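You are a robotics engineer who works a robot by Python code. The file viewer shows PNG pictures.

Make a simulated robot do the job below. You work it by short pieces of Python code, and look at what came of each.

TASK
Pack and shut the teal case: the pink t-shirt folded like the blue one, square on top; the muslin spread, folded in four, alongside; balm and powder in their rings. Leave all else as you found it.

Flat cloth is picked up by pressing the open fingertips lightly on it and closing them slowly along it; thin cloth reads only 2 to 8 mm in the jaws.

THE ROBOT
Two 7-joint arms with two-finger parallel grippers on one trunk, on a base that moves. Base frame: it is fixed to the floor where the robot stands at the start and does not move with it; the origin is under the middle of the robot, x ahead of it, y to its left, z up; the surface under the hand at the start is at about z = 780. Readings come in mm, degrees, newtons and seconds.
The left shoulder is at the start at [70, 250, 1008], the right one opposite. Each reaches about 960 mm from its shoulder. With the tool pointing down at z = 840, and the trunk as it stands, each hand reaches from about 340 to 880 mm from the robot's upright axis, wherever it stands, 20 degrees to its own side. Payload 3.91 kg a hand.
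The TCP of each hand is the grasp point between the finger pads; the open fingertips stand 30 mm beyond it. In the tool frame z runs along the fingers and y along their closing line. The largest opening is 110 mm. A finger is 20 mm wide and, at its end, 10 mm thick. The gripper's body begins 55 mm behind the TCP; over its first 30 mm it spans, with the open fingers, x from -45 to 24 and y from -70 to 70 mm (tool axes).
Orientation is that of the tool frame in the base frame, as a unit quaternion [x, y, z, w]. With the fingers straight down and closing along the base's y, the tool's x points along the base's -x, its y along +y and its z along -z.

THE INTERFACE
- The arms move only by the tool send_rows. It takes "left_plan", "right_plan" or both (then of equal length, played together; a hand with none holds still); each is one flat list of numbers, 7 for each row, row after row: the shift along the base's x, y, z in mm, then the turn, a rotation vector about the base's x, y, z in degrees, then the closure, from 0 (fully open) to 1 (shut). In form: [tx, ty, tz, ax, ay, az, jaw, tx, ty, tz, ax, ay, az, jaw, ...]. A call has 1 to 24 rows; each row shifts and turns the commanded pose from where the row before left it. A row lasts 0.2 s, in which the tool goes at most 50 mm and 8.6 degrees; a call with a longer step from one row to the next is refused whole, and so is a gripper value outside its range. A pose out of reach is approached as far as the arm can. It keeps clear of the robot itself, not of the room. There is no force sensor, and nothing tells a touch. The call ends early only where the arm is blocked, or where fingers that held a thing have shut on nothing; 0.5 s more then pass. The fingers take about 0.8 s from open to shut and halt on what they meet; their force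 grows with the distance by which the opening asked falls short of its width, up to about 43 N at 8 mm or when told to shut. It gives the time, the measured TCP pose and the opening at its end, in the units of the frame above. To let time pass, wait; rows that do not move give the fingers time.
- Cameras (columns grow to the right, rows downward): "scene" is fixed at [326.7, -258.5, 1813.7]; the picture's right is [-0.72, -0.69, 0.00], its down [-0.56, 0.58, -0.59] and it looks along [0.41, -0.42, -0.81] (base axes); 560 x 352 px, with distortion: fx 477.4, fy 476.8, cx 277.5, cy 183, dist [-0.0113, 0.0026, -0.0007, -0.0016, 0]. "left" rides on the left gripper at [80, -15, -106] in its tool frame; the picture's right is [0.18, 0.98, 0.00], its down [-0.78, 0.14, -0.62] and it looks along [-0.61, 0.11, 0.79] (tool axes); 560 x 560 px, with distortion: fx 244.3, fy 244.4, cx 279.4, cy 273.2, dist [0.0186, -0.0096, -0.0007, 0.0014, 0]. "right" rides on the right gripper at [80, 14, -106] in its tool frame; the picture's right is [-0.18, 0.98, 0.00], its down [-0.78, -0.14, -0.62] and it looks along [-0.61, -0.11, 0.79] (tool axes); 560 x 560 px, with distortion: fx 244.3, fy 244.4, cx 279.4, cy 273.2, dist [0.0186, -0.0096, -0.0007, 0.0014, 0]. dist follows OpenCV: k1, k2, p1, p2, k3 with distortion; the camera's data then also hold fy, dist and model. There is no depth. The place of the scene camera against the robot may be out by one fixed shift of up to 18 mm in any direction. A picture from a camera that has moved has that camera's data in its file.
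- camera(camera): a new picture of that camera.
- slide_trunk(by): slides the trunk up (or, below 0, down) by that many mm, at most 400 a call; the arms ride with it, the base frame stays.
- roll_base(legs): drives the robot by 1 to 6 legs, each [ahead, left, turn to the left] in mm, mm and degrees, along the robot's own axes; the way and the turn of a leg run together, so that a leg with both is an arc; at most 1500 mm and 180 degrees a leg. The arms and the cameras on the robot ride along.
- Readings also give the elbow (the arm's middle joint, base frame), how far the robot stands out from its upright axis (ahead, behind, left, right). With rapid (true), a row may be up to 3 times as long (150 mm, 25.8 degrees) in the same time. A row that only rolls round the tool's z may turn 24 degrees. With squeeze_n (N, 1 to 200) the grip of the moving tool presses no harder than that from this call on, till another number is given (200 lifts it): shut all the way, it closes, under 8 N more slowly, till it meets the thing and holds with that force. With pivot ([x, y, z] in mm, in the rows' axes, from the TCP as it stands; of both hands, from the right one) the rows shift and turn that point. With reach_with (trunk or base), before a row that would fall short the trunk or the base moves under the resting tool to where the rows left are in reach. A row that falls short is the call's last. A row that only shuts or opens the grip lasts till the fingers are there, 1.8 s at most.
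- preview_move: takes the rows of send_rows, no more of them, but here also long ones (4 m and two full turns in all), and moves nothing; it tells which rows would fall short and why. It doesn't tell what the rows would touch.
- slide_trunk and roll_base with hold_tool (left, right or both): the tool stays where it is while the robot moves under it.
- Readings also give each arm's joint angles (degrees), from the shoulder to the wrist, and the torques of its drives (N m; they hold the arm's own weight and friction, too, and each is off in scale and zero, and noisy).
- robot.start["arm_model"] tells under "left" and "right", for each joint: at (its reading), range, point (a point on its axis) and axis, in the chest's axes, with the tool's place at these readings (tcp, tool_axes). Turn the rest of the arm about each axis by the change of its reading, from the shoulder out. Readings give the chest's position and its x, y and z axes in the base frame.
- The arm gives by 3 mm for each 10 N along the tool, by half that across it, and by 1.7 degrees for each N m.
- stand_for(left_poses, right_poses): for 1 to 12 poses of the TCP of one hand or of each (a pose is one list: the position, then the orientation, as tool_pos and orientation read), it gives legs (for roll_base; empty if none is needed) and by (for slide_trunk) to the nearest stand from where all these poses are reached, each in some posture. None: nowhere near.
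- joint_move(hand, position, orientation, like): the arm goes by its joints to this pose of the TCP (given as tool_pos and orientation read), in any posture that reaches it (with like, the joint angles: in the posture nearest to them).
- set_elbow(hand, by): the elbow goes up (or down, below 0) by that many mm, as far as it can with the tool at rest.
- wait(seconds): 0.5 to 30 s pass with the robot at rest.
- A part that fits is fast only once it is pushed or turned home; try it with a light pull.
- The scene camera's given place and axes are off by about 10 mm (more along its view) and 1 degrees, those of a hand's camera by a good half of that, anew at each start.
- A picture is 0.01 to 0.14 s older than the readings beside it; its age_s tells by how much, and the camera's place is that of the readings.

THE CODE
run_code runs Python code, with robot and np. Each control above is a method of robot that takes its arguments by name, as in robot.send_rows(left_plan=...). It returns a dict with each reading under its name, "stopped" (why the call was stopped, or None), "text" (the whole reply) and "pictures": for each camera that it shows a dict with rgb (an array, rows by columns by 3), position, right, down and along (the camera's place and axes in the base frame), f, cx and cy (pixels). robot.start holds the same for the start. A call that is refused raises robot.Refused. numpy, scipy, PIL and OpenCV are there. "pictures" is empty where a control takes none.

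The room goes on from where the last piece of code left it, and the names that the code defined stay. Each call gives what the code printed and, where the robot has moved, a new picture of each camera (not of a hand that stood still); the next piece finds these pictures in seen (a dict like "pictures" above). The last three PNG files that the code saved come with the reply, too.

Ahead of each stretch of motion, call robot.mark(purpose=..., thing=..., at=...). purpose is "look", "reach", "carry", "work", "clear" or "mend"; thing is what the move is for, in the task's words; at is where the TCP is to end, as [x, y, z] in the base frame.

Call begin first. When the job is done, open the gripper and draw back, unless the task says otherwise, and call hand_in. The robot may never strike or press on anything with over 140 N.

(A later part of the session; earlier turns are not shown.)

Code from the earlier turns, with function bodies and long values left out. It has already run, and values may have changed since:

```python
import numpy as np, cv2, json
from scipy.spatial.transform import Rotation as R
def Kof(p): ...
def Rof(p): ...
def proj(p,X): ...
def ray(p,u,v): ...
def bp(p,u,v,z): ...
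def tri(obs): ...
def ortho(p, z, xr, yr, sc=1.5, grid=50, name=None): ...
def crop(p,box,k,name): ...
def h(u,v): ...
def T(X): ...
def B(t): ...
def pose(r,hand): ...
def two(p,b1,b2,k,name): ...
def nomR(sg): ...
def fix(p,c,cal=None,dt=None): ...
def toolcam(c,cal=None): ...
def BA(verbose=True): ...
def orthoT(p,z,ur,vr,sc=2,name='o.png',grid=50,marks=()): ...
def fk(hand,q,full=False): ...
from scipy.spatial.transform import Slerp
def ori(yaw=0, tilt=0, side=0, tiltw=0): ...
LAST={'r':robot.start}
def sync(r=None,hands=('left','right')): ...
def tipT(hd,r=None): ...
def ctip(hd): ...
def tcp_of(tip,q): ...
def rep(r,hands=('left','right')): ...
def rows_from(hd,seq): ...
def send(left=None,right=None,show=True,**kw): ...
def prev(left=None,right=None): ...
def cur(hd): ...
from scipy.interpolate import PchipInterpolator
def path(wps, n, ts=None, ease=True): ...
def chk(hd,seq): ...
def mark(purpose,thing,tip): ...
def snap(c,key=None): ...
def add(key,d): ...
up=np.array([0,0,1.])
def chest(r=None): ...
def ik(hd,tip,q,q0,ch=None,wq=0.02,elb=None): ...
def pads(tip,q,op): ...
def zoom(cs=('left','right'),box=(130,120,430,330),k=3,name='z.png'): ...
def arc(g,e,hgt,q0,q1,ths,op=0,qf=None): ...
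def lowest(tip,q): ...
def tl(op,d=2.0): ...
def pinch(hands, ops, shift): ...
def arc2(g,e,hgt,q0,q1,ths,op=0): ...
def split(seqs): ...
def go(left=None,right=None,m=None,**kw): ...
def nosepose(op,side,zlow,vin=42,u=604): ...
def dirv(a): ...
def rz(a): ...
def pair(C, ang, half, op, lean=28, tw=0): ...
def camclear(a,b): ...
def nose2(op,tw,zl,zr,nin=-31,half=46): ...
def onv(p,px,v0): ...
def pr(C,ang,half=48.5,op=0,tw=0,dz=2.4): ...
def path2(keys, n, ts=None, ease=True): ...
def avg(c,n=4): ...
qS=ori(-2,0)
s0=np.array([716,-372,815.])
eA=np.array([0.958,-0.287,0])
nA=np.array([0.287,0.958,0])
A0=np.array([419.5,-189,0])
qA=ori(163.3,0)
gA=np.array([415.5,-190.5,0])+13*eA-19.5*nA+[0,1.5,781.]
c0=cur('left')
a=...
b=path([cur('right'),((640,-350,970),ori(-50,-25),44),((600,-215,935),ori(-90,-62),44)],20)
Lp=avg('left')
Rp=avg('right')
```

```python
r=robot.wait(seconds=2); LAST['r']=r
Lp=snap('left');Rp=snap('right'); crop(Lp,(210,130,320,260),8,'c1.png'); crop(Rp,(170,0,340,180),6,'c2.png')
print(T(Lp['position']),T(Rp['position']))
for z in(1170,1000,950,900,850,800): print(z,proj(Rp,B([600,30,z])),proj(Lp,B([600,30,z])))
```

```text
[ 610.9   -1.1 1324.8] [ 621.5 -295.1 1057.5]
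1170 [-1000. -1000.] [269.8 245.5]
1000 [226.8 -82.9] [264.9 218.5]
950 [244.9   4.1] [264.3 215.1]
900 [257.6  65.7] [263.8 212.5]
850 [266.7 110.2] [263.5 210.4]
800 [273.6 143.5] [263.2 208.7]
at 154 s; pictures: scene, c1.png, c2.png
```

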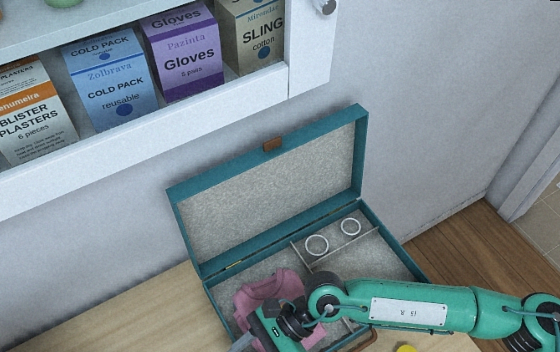

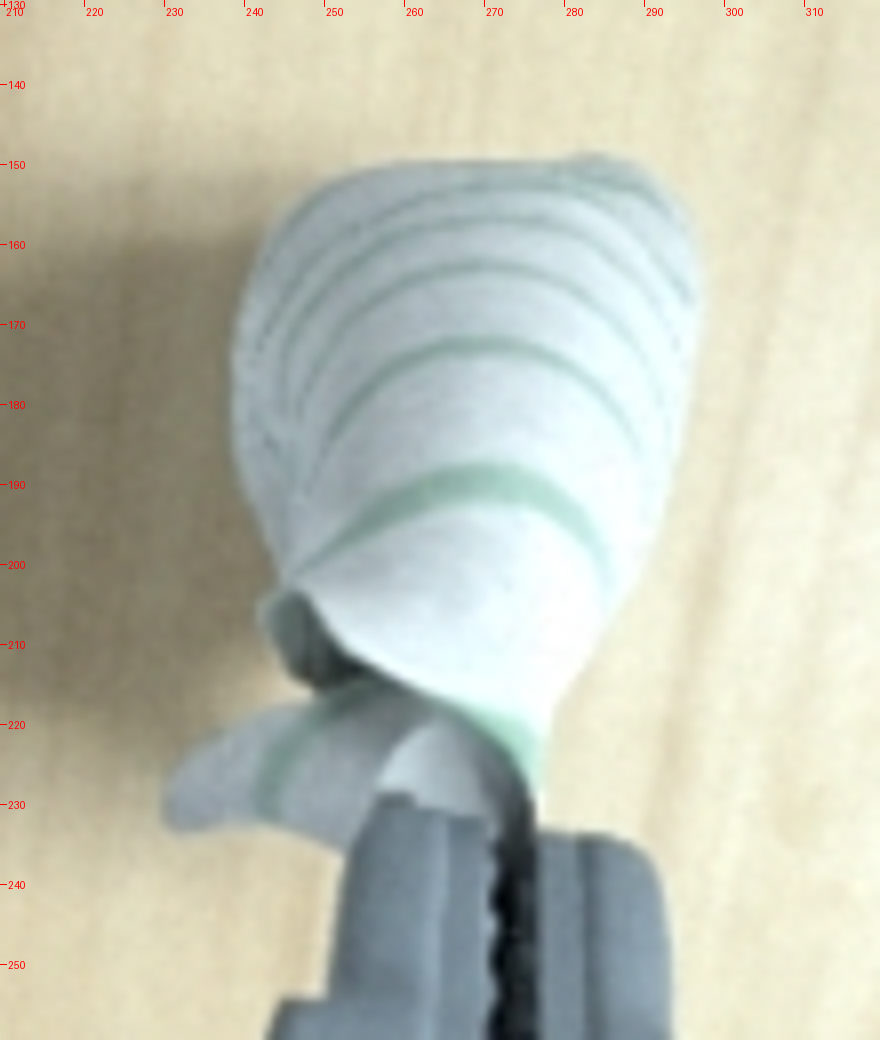

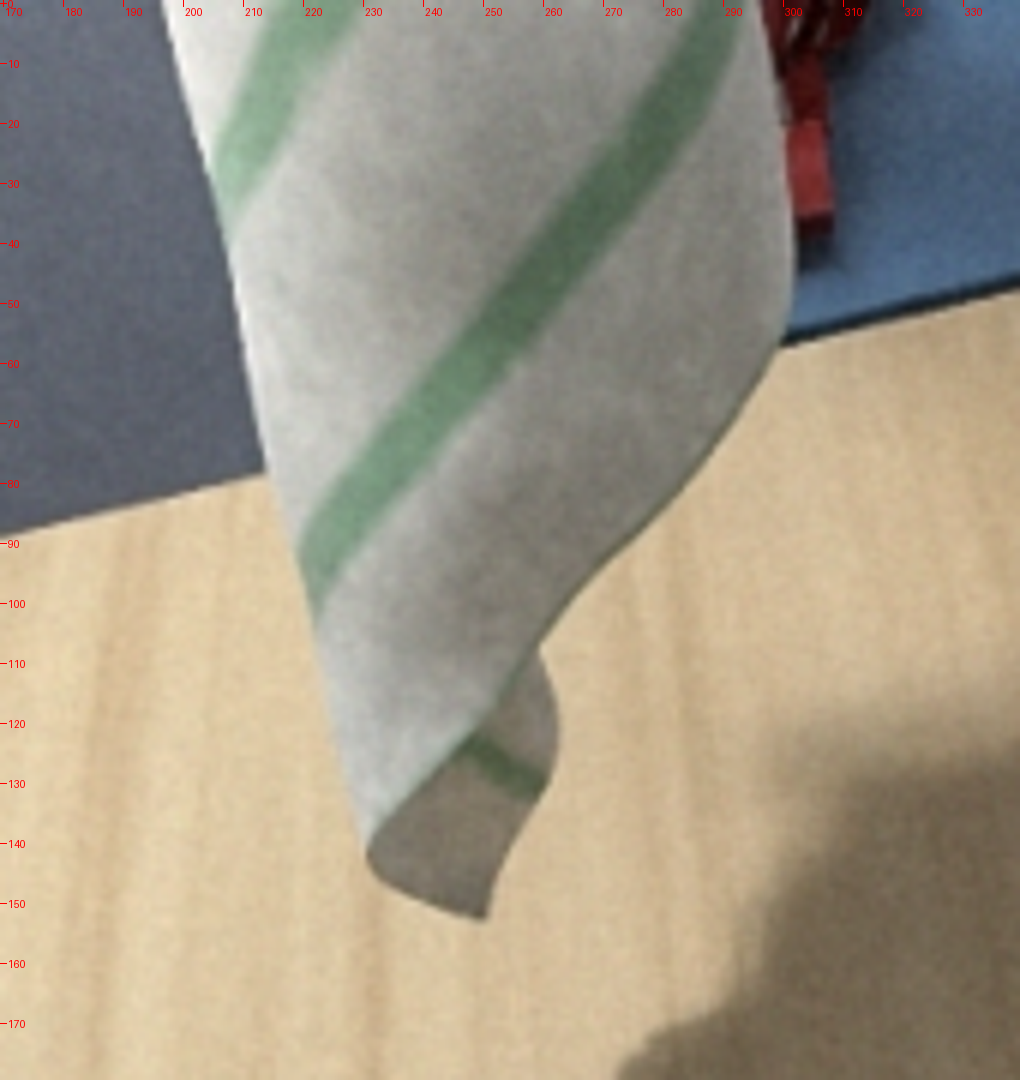

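```python
a=path([cur('left'),((600,30,1165),ori(10,-5,side=15),0)],15)
go(left=a,m=('work','muslin',(600,30,1165)))
r=robot.wait(seconds=1.5); LAST['r']=r
Lp=snap('left');Rp=snap('right'); crop(Lp,(190,120,350,280),6,'c1.png'); crop(Rp,(150,0,350,180),5,'c2.png')
for z in(1000,950,900,850,800): print(z,proj(Rp,B([600,30,z])),proj(Lp,B([600,30,z])))
```

```text
every row is in reach
left tip [ 600.3   29.5 1164.2] err [ 0.3 -0.5 -0.8] rot [ 0.  -0.1  0.1] open 2.1 q [128.8, 36.2, -93.6, 78.7, -47.2, 105.1, -117.2] tq [21.56, -3.69, 9.3, -2.03, 0.12, -0.08, 0.1]
1000 [226.7 -82.8] [304.  198.2]
950 [244.8   4.1] [308.6 191.4]
900 [257.5  65.7] [312.2 186.2]
850 [266.7 110.1] [315.  181.9]
800 [273.6 143.5] [317.3 178.5]
at 161 s; pictures: scene, left, c1.png, c2.png
```

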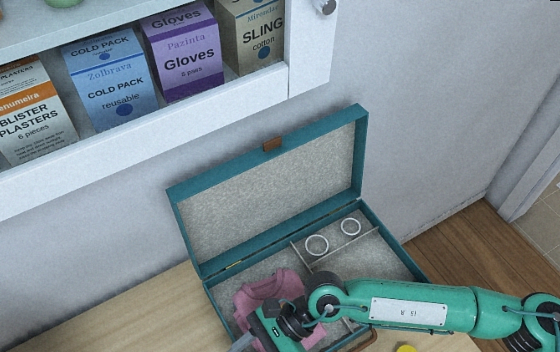

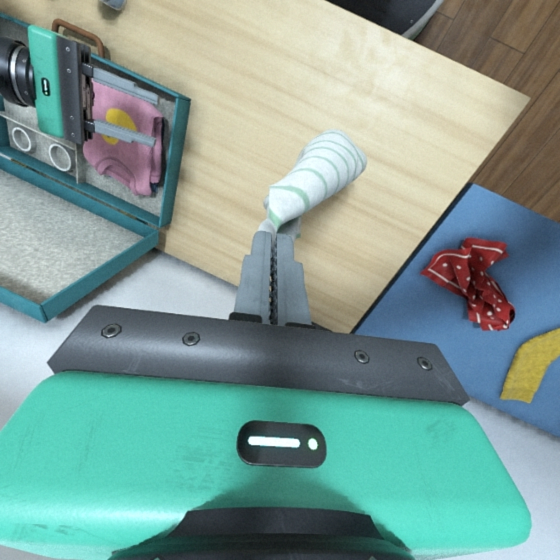

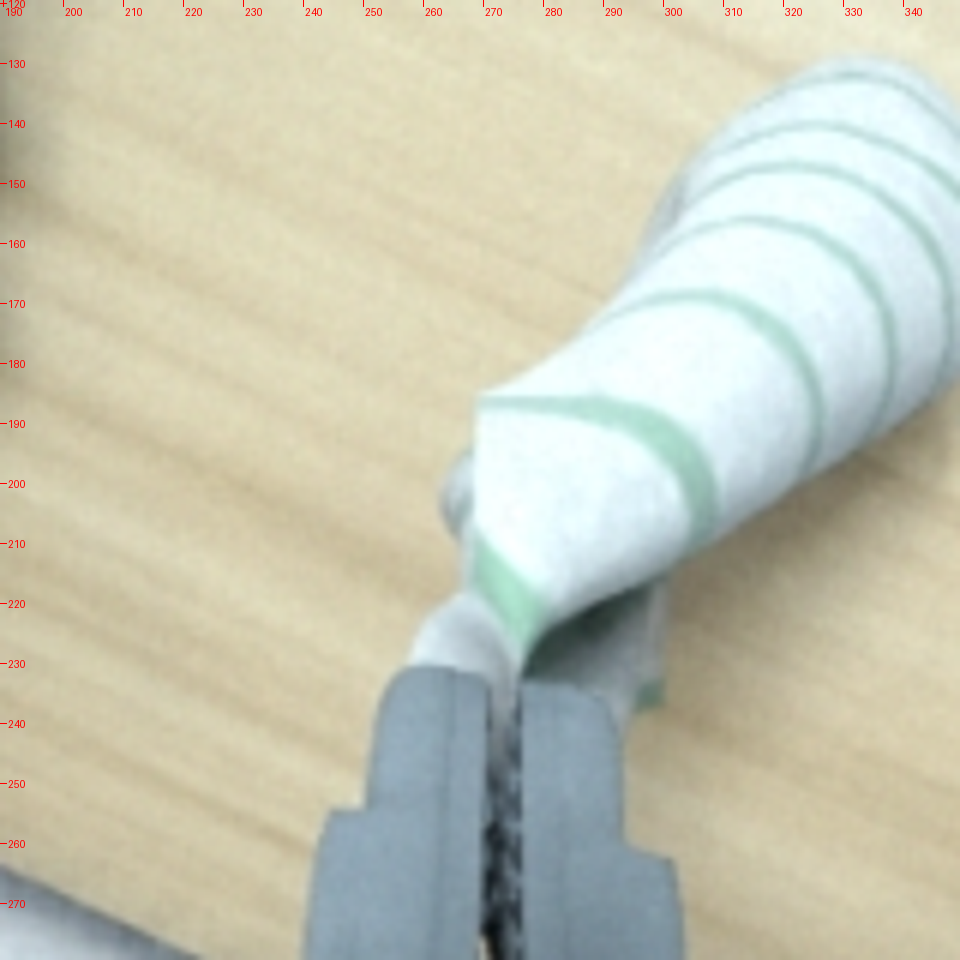

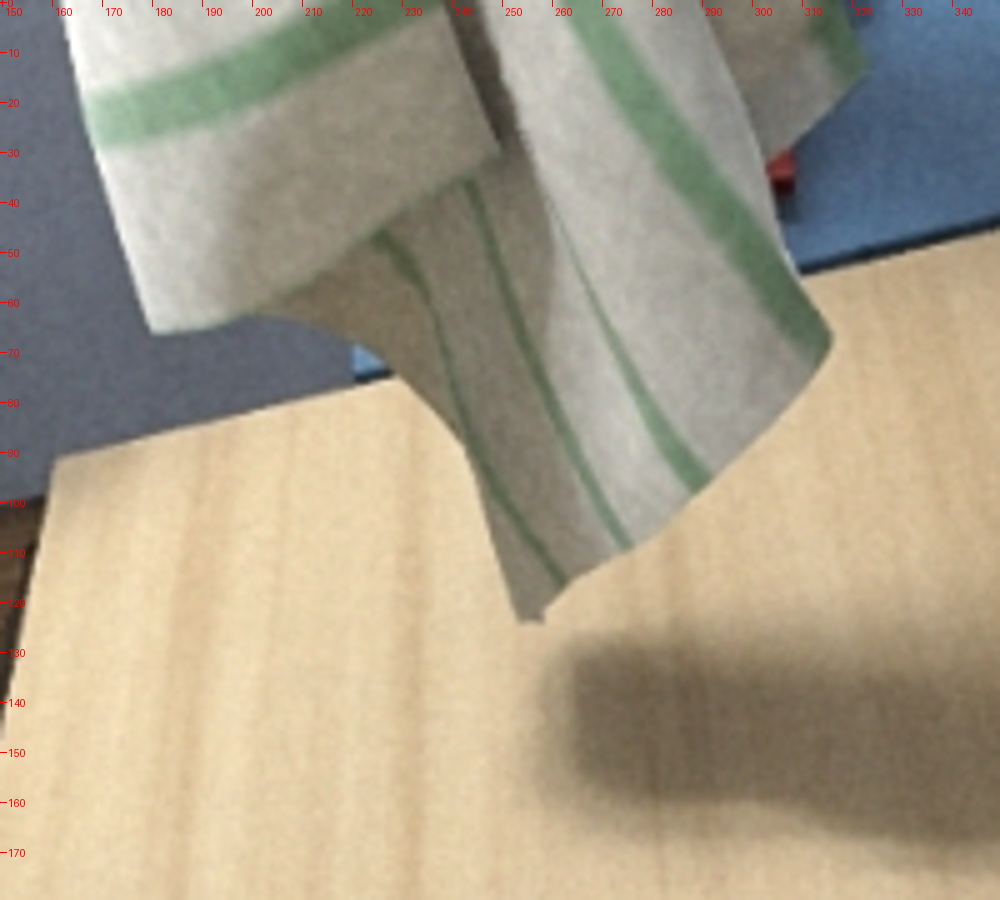

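```python
for i in range(2):
    Lp=snap('left');Rp=snap('right')
crop(Lp,(250,170,330,260),10,'c1.png'); crop(Rp,(220,0,340,110),8,'c2.png')
X,e=tri([(Rp,323,14),(Lp,300,237)]); print('B',T(X),e,np.linalg.norm(T(X)-tipT('left')))
X,e=tri([(Rp,316,68),(Lp,263,203)]); print('fold',T(X),e)
for v0 in(-20,0,20,40,60): d=onv(Rp,(249,30),v0); print('D',d,np.linalg.norm(d-tipT('left')),proj(Lp,B(d)))
```

```text
B [676.   46.  922.5] [array([ 0.4, -0.3]), array([ 0.1, -0.3])] 253.82638143643314
fold [654.5 -32.  916.4] [array([-2.4,  1.5]), array([-0.5,  1.4])]
D [602.3 -20.  950.7] 219.2626772449208 [275.4 178.4]
D [600.9   0.  942.9] 223.3126490702988 [289.8 182.6]
D [599.5  20.  935.1] 229.3151711829021 [303.6 186.6]
D [598.1  40.  927.4] 237.12200895774754 [317.  190.5]
D [596.7  60.  919.6] 246.56183286822326 [330.  194.2]
at 161 s; pictures: c1.png, c2.png
```

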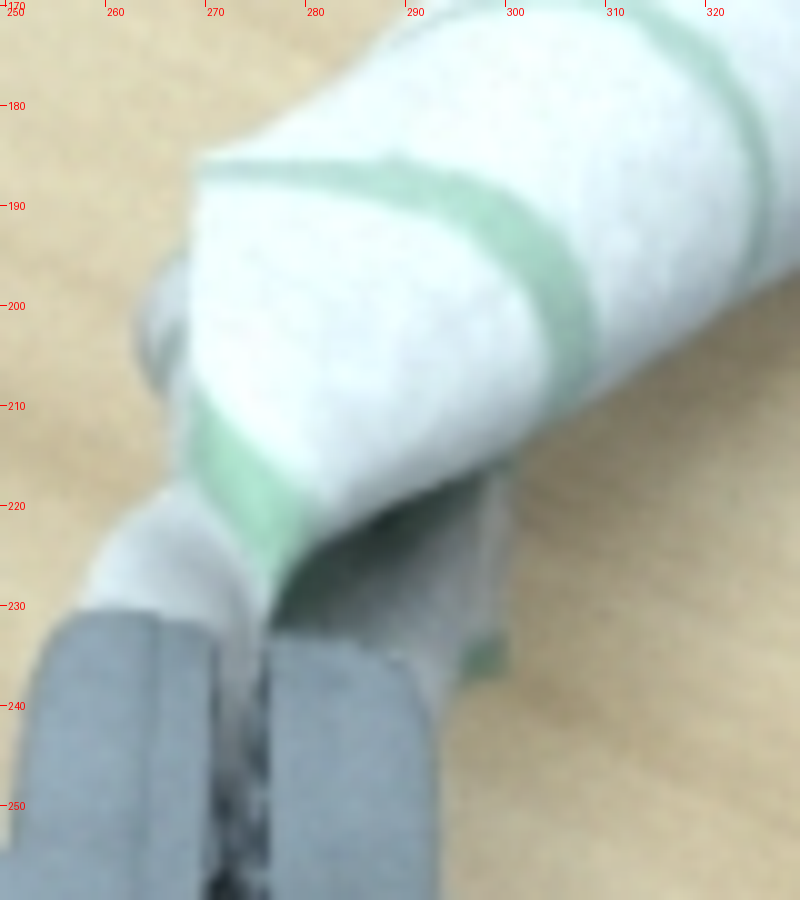

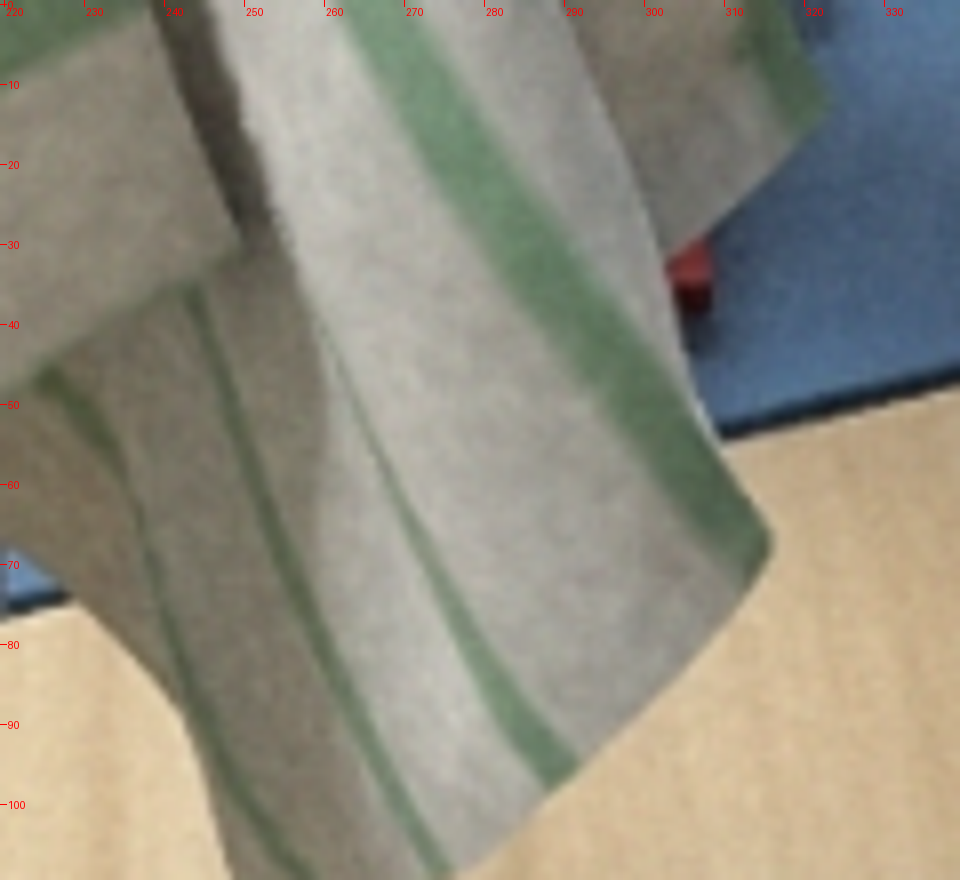

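```python
a=path([cur('left'),((520,40,1165),ori(-40,-5,side=15),0)],12)
Bp=np.array([581,-8,922.]); qB=ori(-48,-72); fz=T(qB.apply([0,0,1.]))
pre=Bp-70*fz
b=path([cur('right'),((625,-130,940),ori(-66,-68),40),(pre,qB,36)],12)
print(pre,lowest(pre,qB))
go(a,b,m=('reach','muslin',pre))
r=robot.wait(seconds=1.5); LAST['r']=r
Lp=snap('left');Rp=snap('right'); crop(Lp,(190,120,380,300),5,'c1.png'); crop(Rp,(120,0,400,280),3.5,'c2.png')
print(proj(Lp,B(Bp)),proj(Rp,B(Bp)))
```

```text
[625.5 -57.5 943.6] 927.1
every row is in reach
left tip [ 519.9   38.6 1164.3] err [-0.1 -1.4 -0.7] rot [-0.2  0.1 -0.1] open 2.1 q [127.7, 41.9, -83.5, 93.2, -47.8, 108.8, -154.9] tq [18.14, -3.63, 9.69, -2.02, -0.08, -0.2, 0.11]
right tip [626.3 -58.5 943.3] err [ 0.8 -1.  -0.4] rot [-0.   0.2 -0.2] open 35.4 q [84.0, 14.0, -77.3, 63.6, -29.0, 87.0, -81.2] tq [27.37, -0.71, 9.61, 2.43, 0.86, -0.13, 0.09]
[301.  200.9] [269.4 191.7]
at 166 s; pictures: scene, right, left, c1.png, c2.png
```

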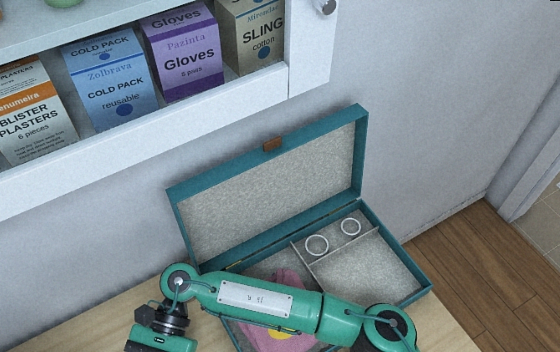

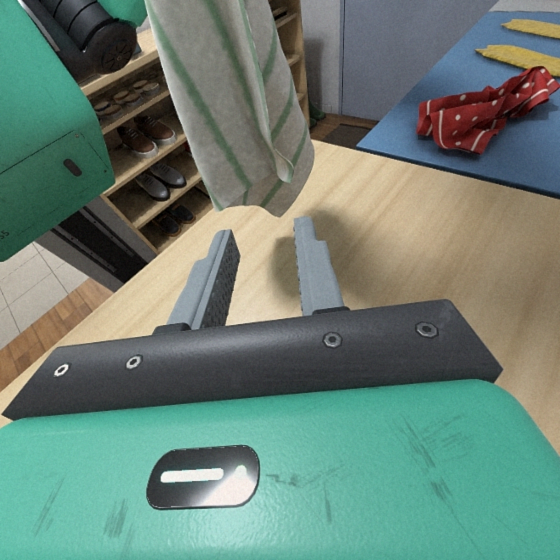

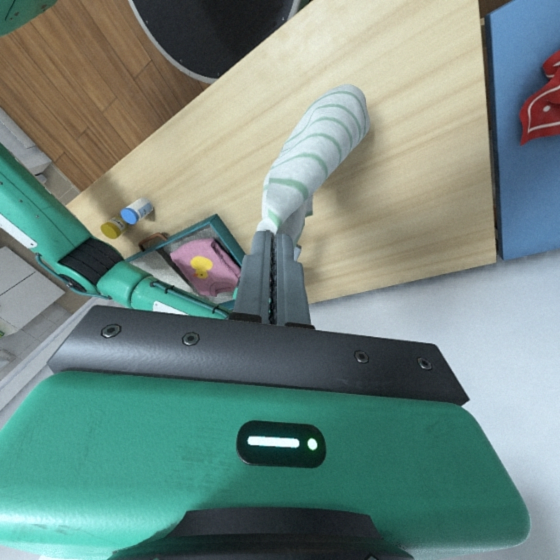

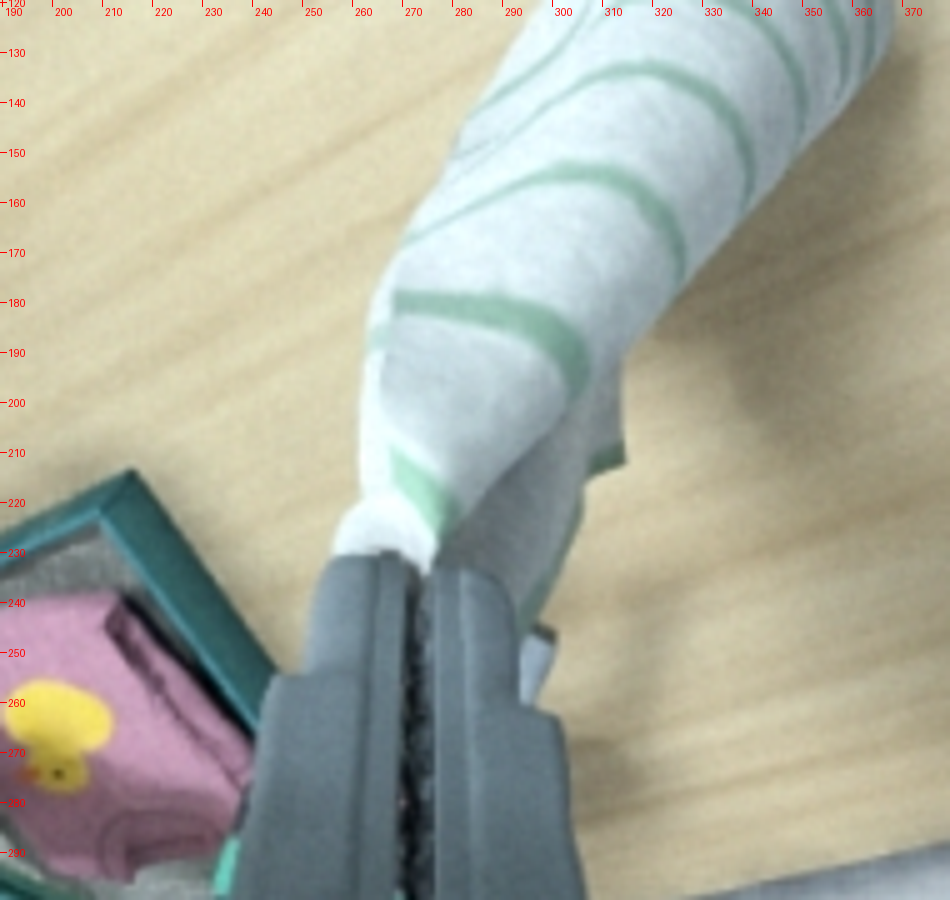

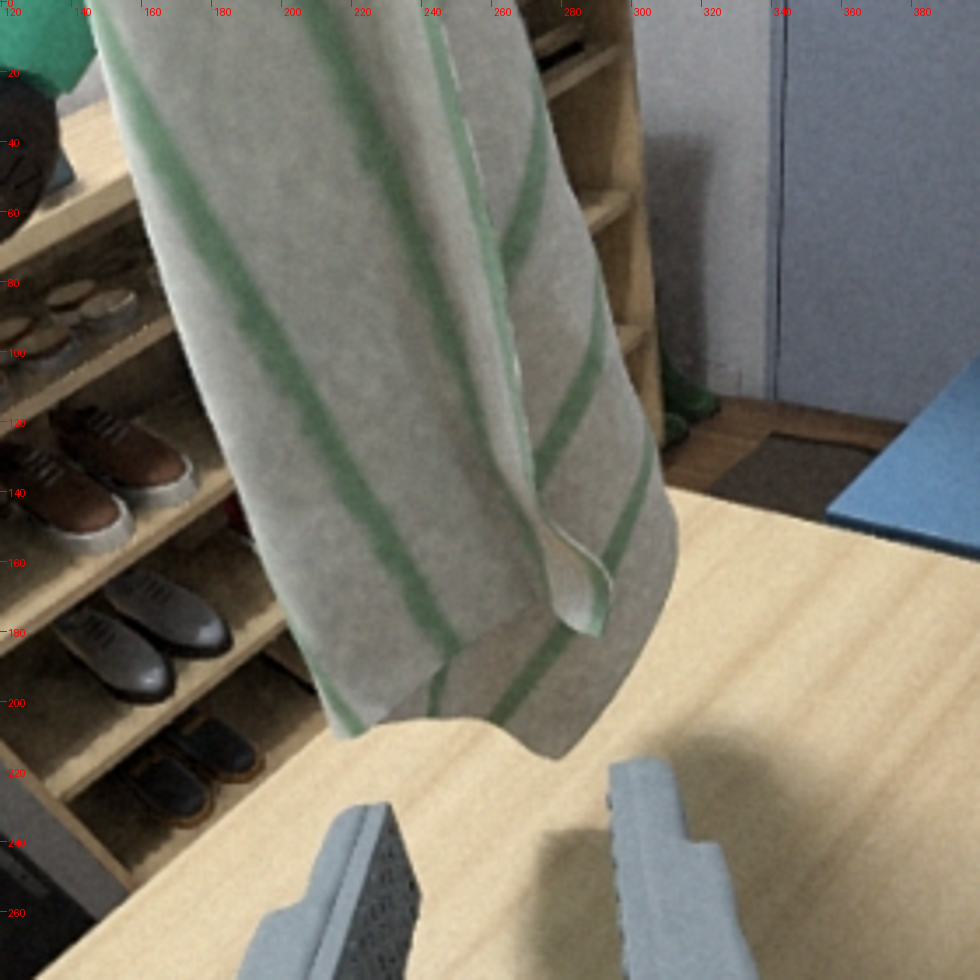

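```python
for i in range(2):
    Lp=snap('left');Rp=snap('right')
crop(Lp,(280,175,340,265),10,'c1.png'); crop(Rp,(240,120,320,200),10,'c2.png')
X,e=tri([(Rp,290.5,181),(Lp,314.5,212)]); print('B',T(X),e)
X2,e=tri([(Rp,273,145),(Lp,306,217)]); print('edge',T(X2),e)
t_,q_=pose(LAST['r'],'right')
print('right fingertip in left view',[proj(Lp,t_+q_.apply([x,22,30])) for x in(10,-10)])
```

```text
B [600.3   3.7 931.8] [array([ 4.9, -1.5]), array([-2.3, -0.8])]
edge [592.1  -1.5 960.6] [array([ 3. , -0.9]), array([-1.3, -0.4])]
right fingertip in left view [array([296.7, 247.3]), array([297. , 243.9])]
at 166 s; pictures: c1.png, c2.png
```

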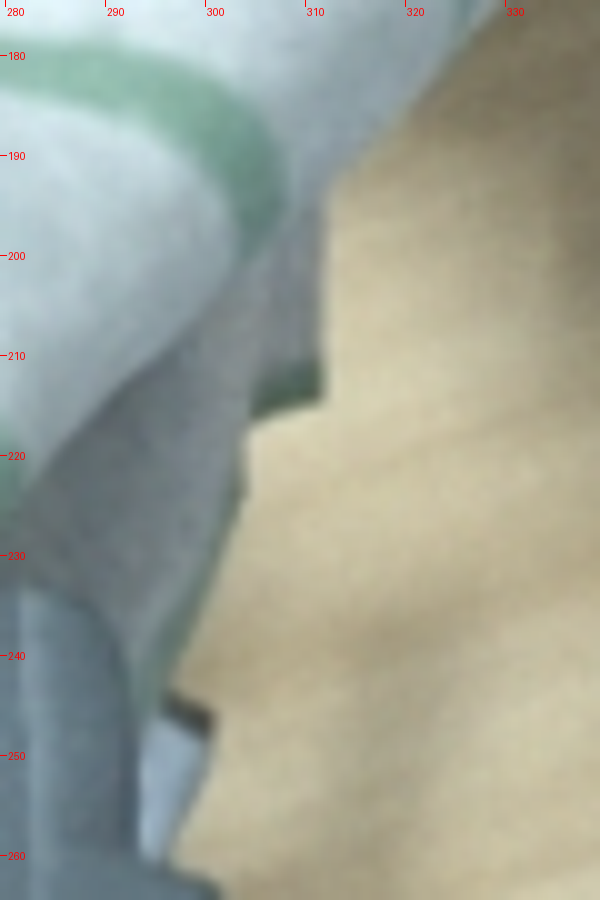

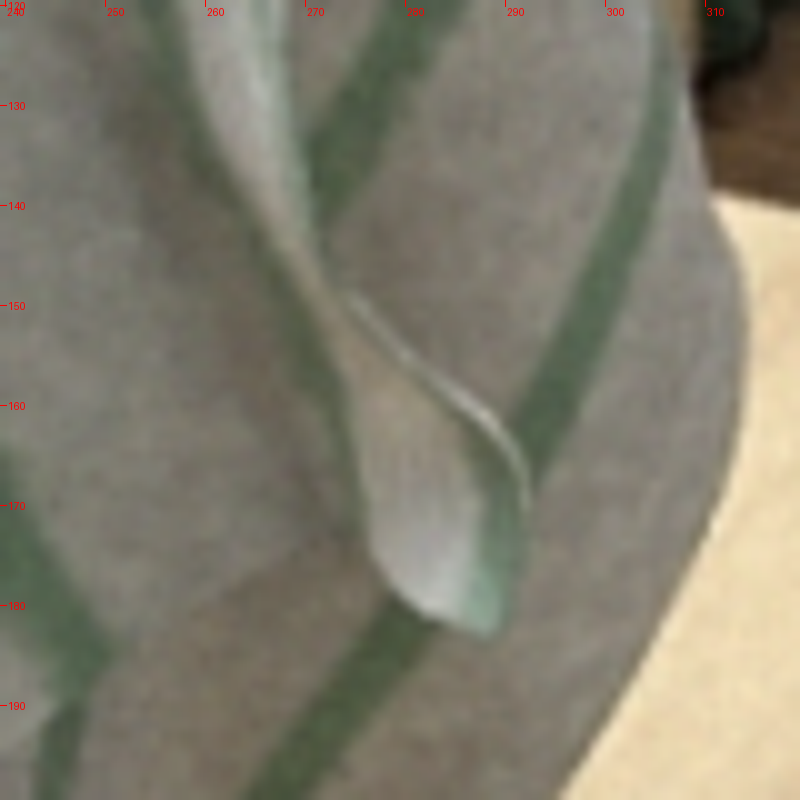

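```python
X,e=tri([(Rp,289,183),(Lp,308.5,214)]); Bp=T(X); print(Bp,e)
fx=T(qB.apply([1.,0,0])); fy=T(qB.apply([0,1.,0]))
gB=Bp+19*fz+6*fx-4*fy
b=path([cur('right'),(Bp-22*fz+6*fx-4*fy,qB,36),(gB,qB,36)],5)
go(right=b,m=('reach','muslin',gB))
zoom(('right',),box=(170,120,370,300),k=4,name='c1.png')
go(right=[(gB,qB,18),(gB,qB,0)],m=('work','muslin',gB))
zoom(('right',),box=(170,120,370,300),k=4,name='c2.png')
```

```text
[600.9  -3.5 934.1] [array([ 0.9, -0.3]), array([-0.4, -0.2])]
every row is in reach
right tip [585.4   7.2 933.3] err [ 0.8 -1.5 -0.6] rot [-0.1  0.2 -0.1] open 35.4 q [83.2, 10.2, -78.9, 69.0, -30.0, 78.1, -78.7] tq [26.49, -0.9, 10.22, 2.46, 0.81, -0.21, 0.09]
every row is in reach
right tip [585.1   7.3 933.2] err [ 0.5 -1.4 -0.7] rot [ 0.2  0.2 -0.1] open 1.8 q [83.1, 10.3, -78.8, 69.1, -30.0, 78.0, -78.8] tq [26.64, -1.02, 10.04, 2.48, 0.81, -0.23, 0.09]
at 169 s; pictures: scene, right, c1.png, c2.png
```

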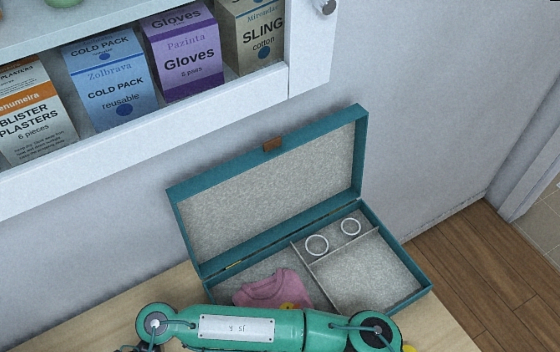

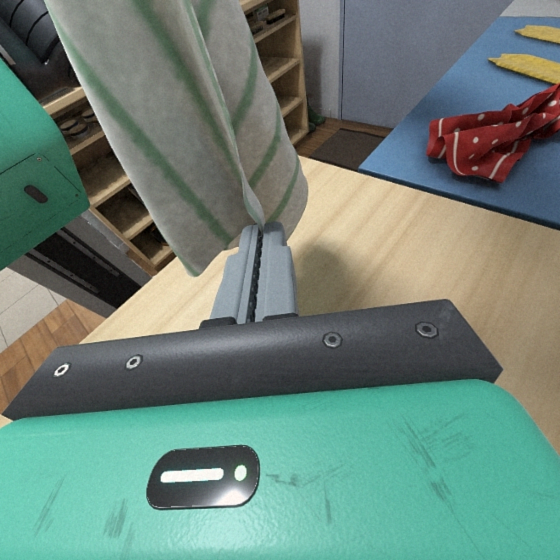

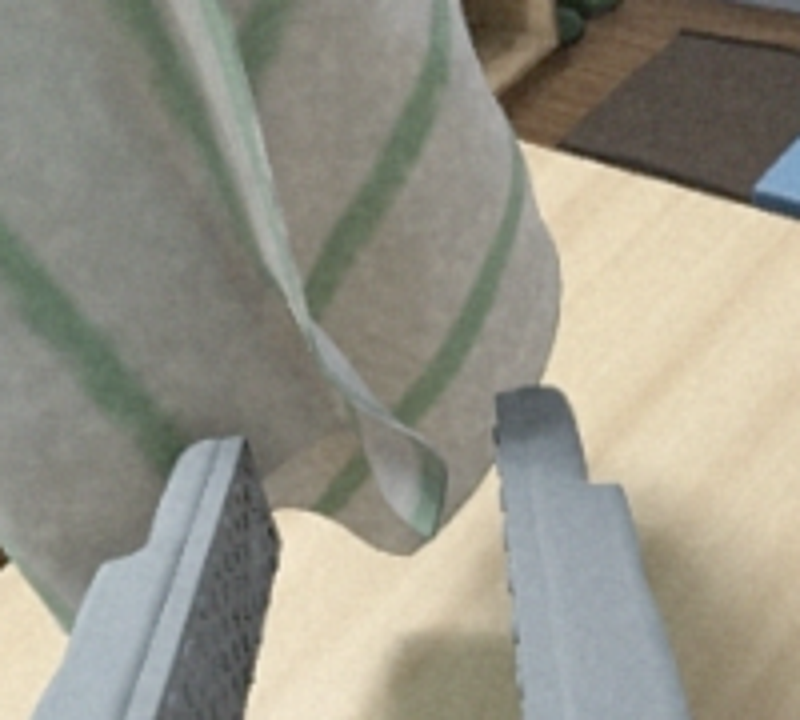

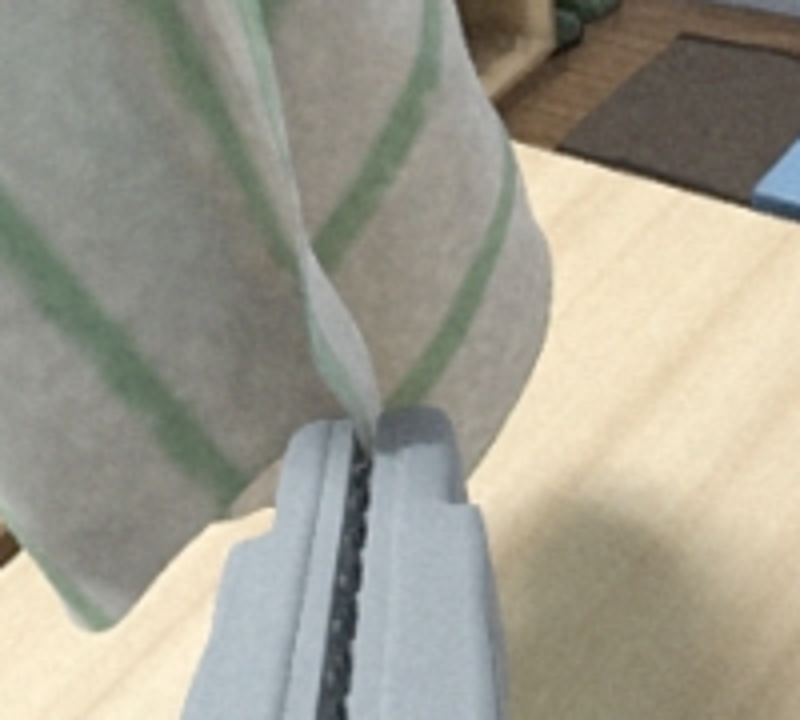

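```python
qLs=ori(-10,25,side=18); qRs=ori(-90,-28)
cl,cr=cur('left'),cur('right')
a=[];b=[]; sl=Slerp([0,1],R.concatenate([cl[1],qLs])); sr=Slerp([0,1],R.concatenate([cr[1],qRs]))
mid0=(cl[0]+cr[0])/2; mid1=np.array([465,-50,1100.]); d0=(cl[0]-cr[0]); L0=np.linalg.norm(d0); d0/=L0; d1=np.array([0,1.,0])
rot=R.align_vectors([d1],[d0])[0].as_rotvec()
for s in np.arange(1,17)/16:
    s=0.5*s+0.5*(3*s*s-2*s**3); d=R.from_rotvec(rot*s).apply(d0); Ls=L0-22*np.sin(np.pi*s)-6*s; m=mid0+(mid1-mid0)*s+up*12*np.sin(np.pi*s)
    a.append((m+d*Ls/2,sl(s),0)); b.append((m-d*Ls/2,sr(s),0))
print(L0,camclear(a,b))
go(a,b,m=('work','muslin',a[-1][0]))
r=robot.wait(seconds=0.5); LAST['r']=r
Lp=snap('left');Rp=snap('right'); crop(Lp,(0,0,420,330),2.5,'c1.png'); crop(Rp,(100,0,420,330),2.8,'c2.png')
```

```text
241.9791027714513 [330, 329, 325, 320, 314, 308, 301, 295, 289, 283, 279, 274, 271, 267, 264, 262]
every row is in reach
left tip [ 464.6   67.1 1099.8] err [-0.4 -0.9 -0.2] rot [-0.2  0.1 -0.3] open 2.1 q [132.4, 65.1, -84.1, 127.3, -63.4, 83.3, -116.0] tq [10.36, -6.55, 7.71, -3.55, -0.49, -0.31, 0.06]
right tip [ 465.8 -169.8 1099.7] err [ 0.8 -1.8 -0.3] rot [ 0.2 -0.3  0.1] open 1.8 q [129.8, 37.8, -90.6, 111.1, -45.1, 72.6, -14.6] tq [16.57, -3.85, 8.27, -5.76, 0.09, -0.39, 0.09]
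at 174 s; pictures: scene, right, left, c1.png, c2.png
```

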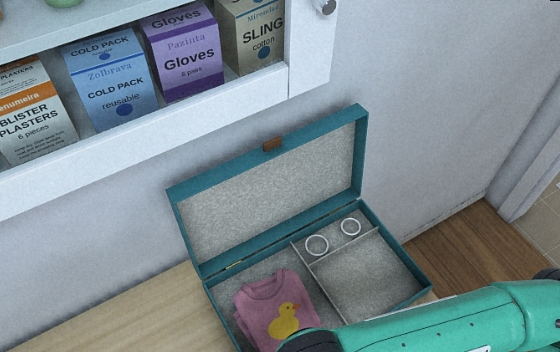

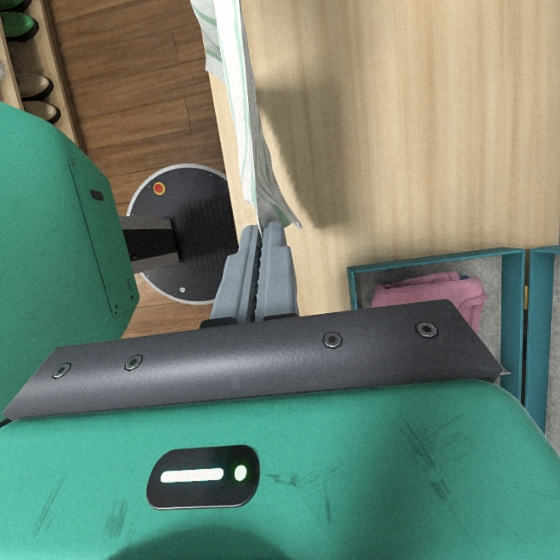

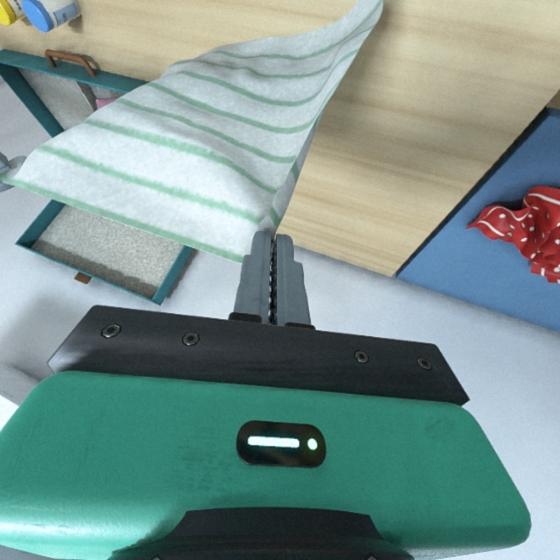

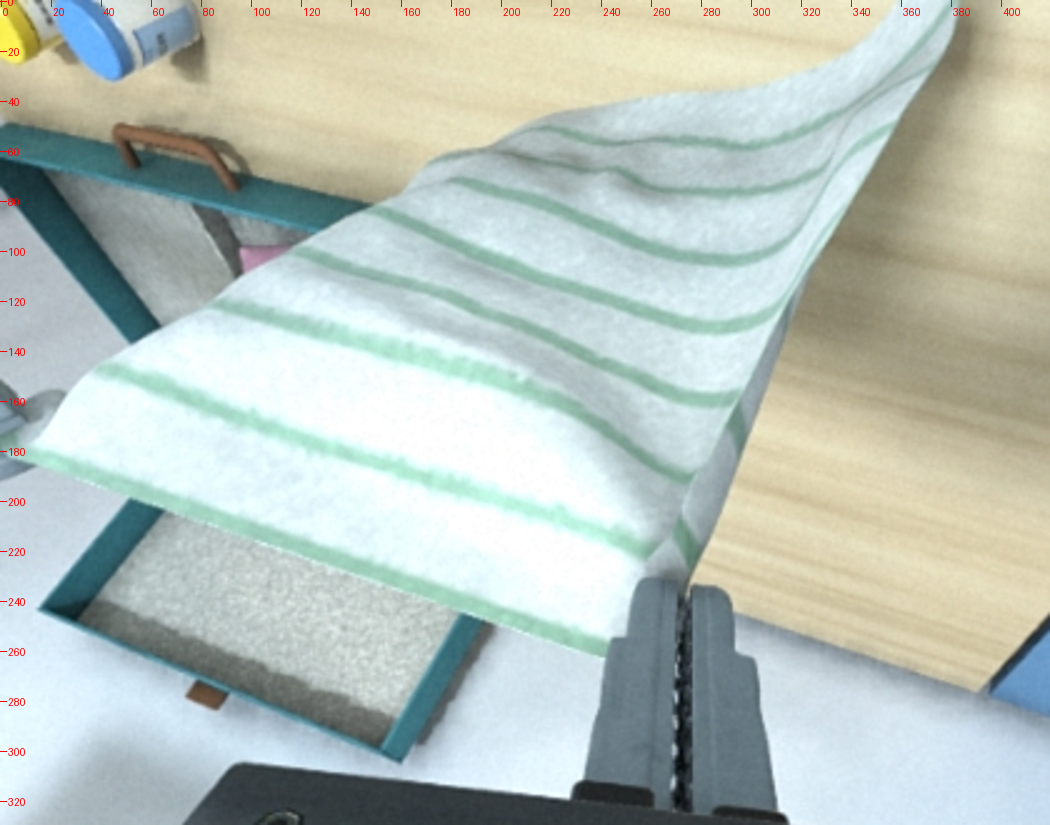

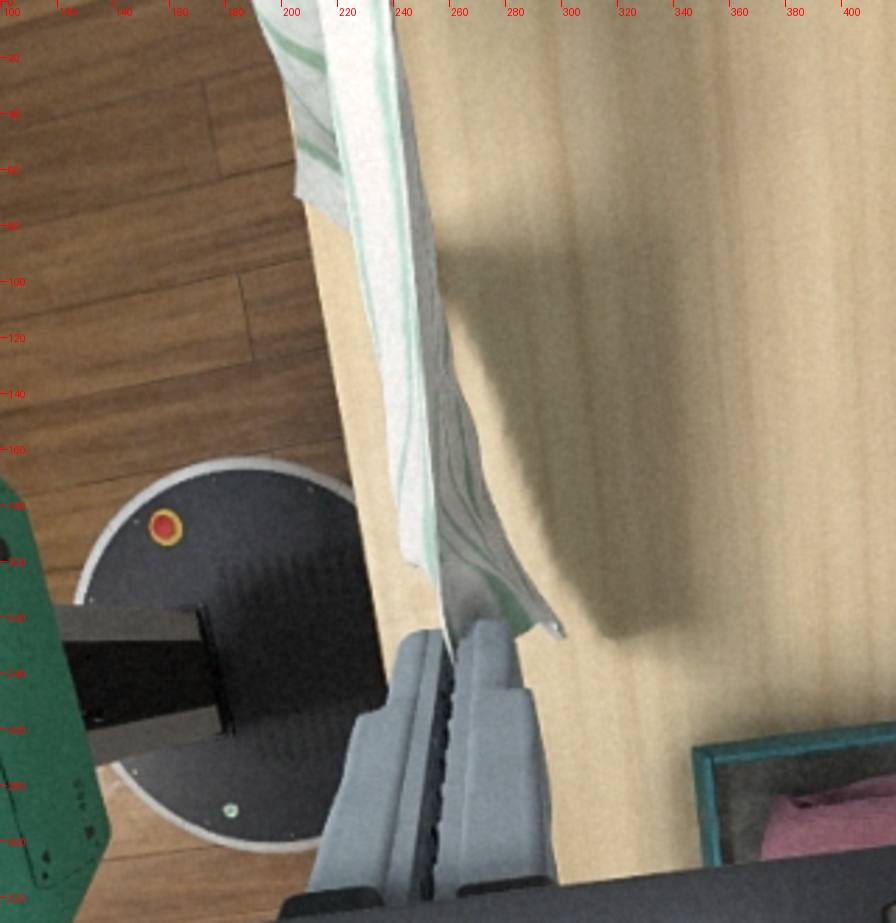

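```python
K=np.array([(465,1100),(468,1050),(490,1015),(545,955),(620,885),(700,830),(755,802),(785,794)],float)
ts=np.r_[0,np.cumsum(np.linalg.norm(np.diff(K,axis=0),axis=1))]; ts/=ts[-1]; f=PchipInterpolator(ts,K)
qLe=ori(-2,5,side=14); qRe=ori(-90,-24,tiltw=-10)
sl=Slerp([0,1],R.concatenate([qLs,qLe])); sr=Slerp([0,1],R.concatenate([qRs,qRe])); a=[];b=[]
for s in np.arange(1,19)/18:
    s=min(1,0.5*s+0.5*(3*s*s-2*s**3)); u_,z_=f(s); a.append((np.array([u_,68,z_+1]),sl(s),0)); b.append((np.array([u_+3*s,-168,z_-1]),sr(s),0))
go(a,b,m=('work','muslin',a[-1][0]))
Lp=snap('left');Rp=snap('right'); orthoT(Lp,785,(460,860),(-240,140),2.4,'c1.png'); orthoT(Rp,783,(460,860),(-240,140),2.4,'c2.png')
```

```text
every row is in reach
left tip [784.7  66.4 794.8] err [-0.3 -1.6 -0.2] rot [ 0.2  0.1 -0.2] open 2.1 q [97.2, 35.3, -102.1, 72.0, -73.3, 72.0, -147.1] tq [27.54, -1.14, 11.77, -0.47, -0.02, -0.12, 0.09]
right tip [ 788.6 -170.3  793.9] err [ 0.6 -2.3  0.9] rot [ 0.2 -0.2 -0.1] open 1.8 q [94.2, 11.2, -103.1, 47.4, -52.8, 78.3, -57.5] tq [27.54, -1.39, 7.11, -1.91, 0.37, 0.0, 0.14]
at 179 s; pictures: scene, right, left, c1.png, c2.png
```

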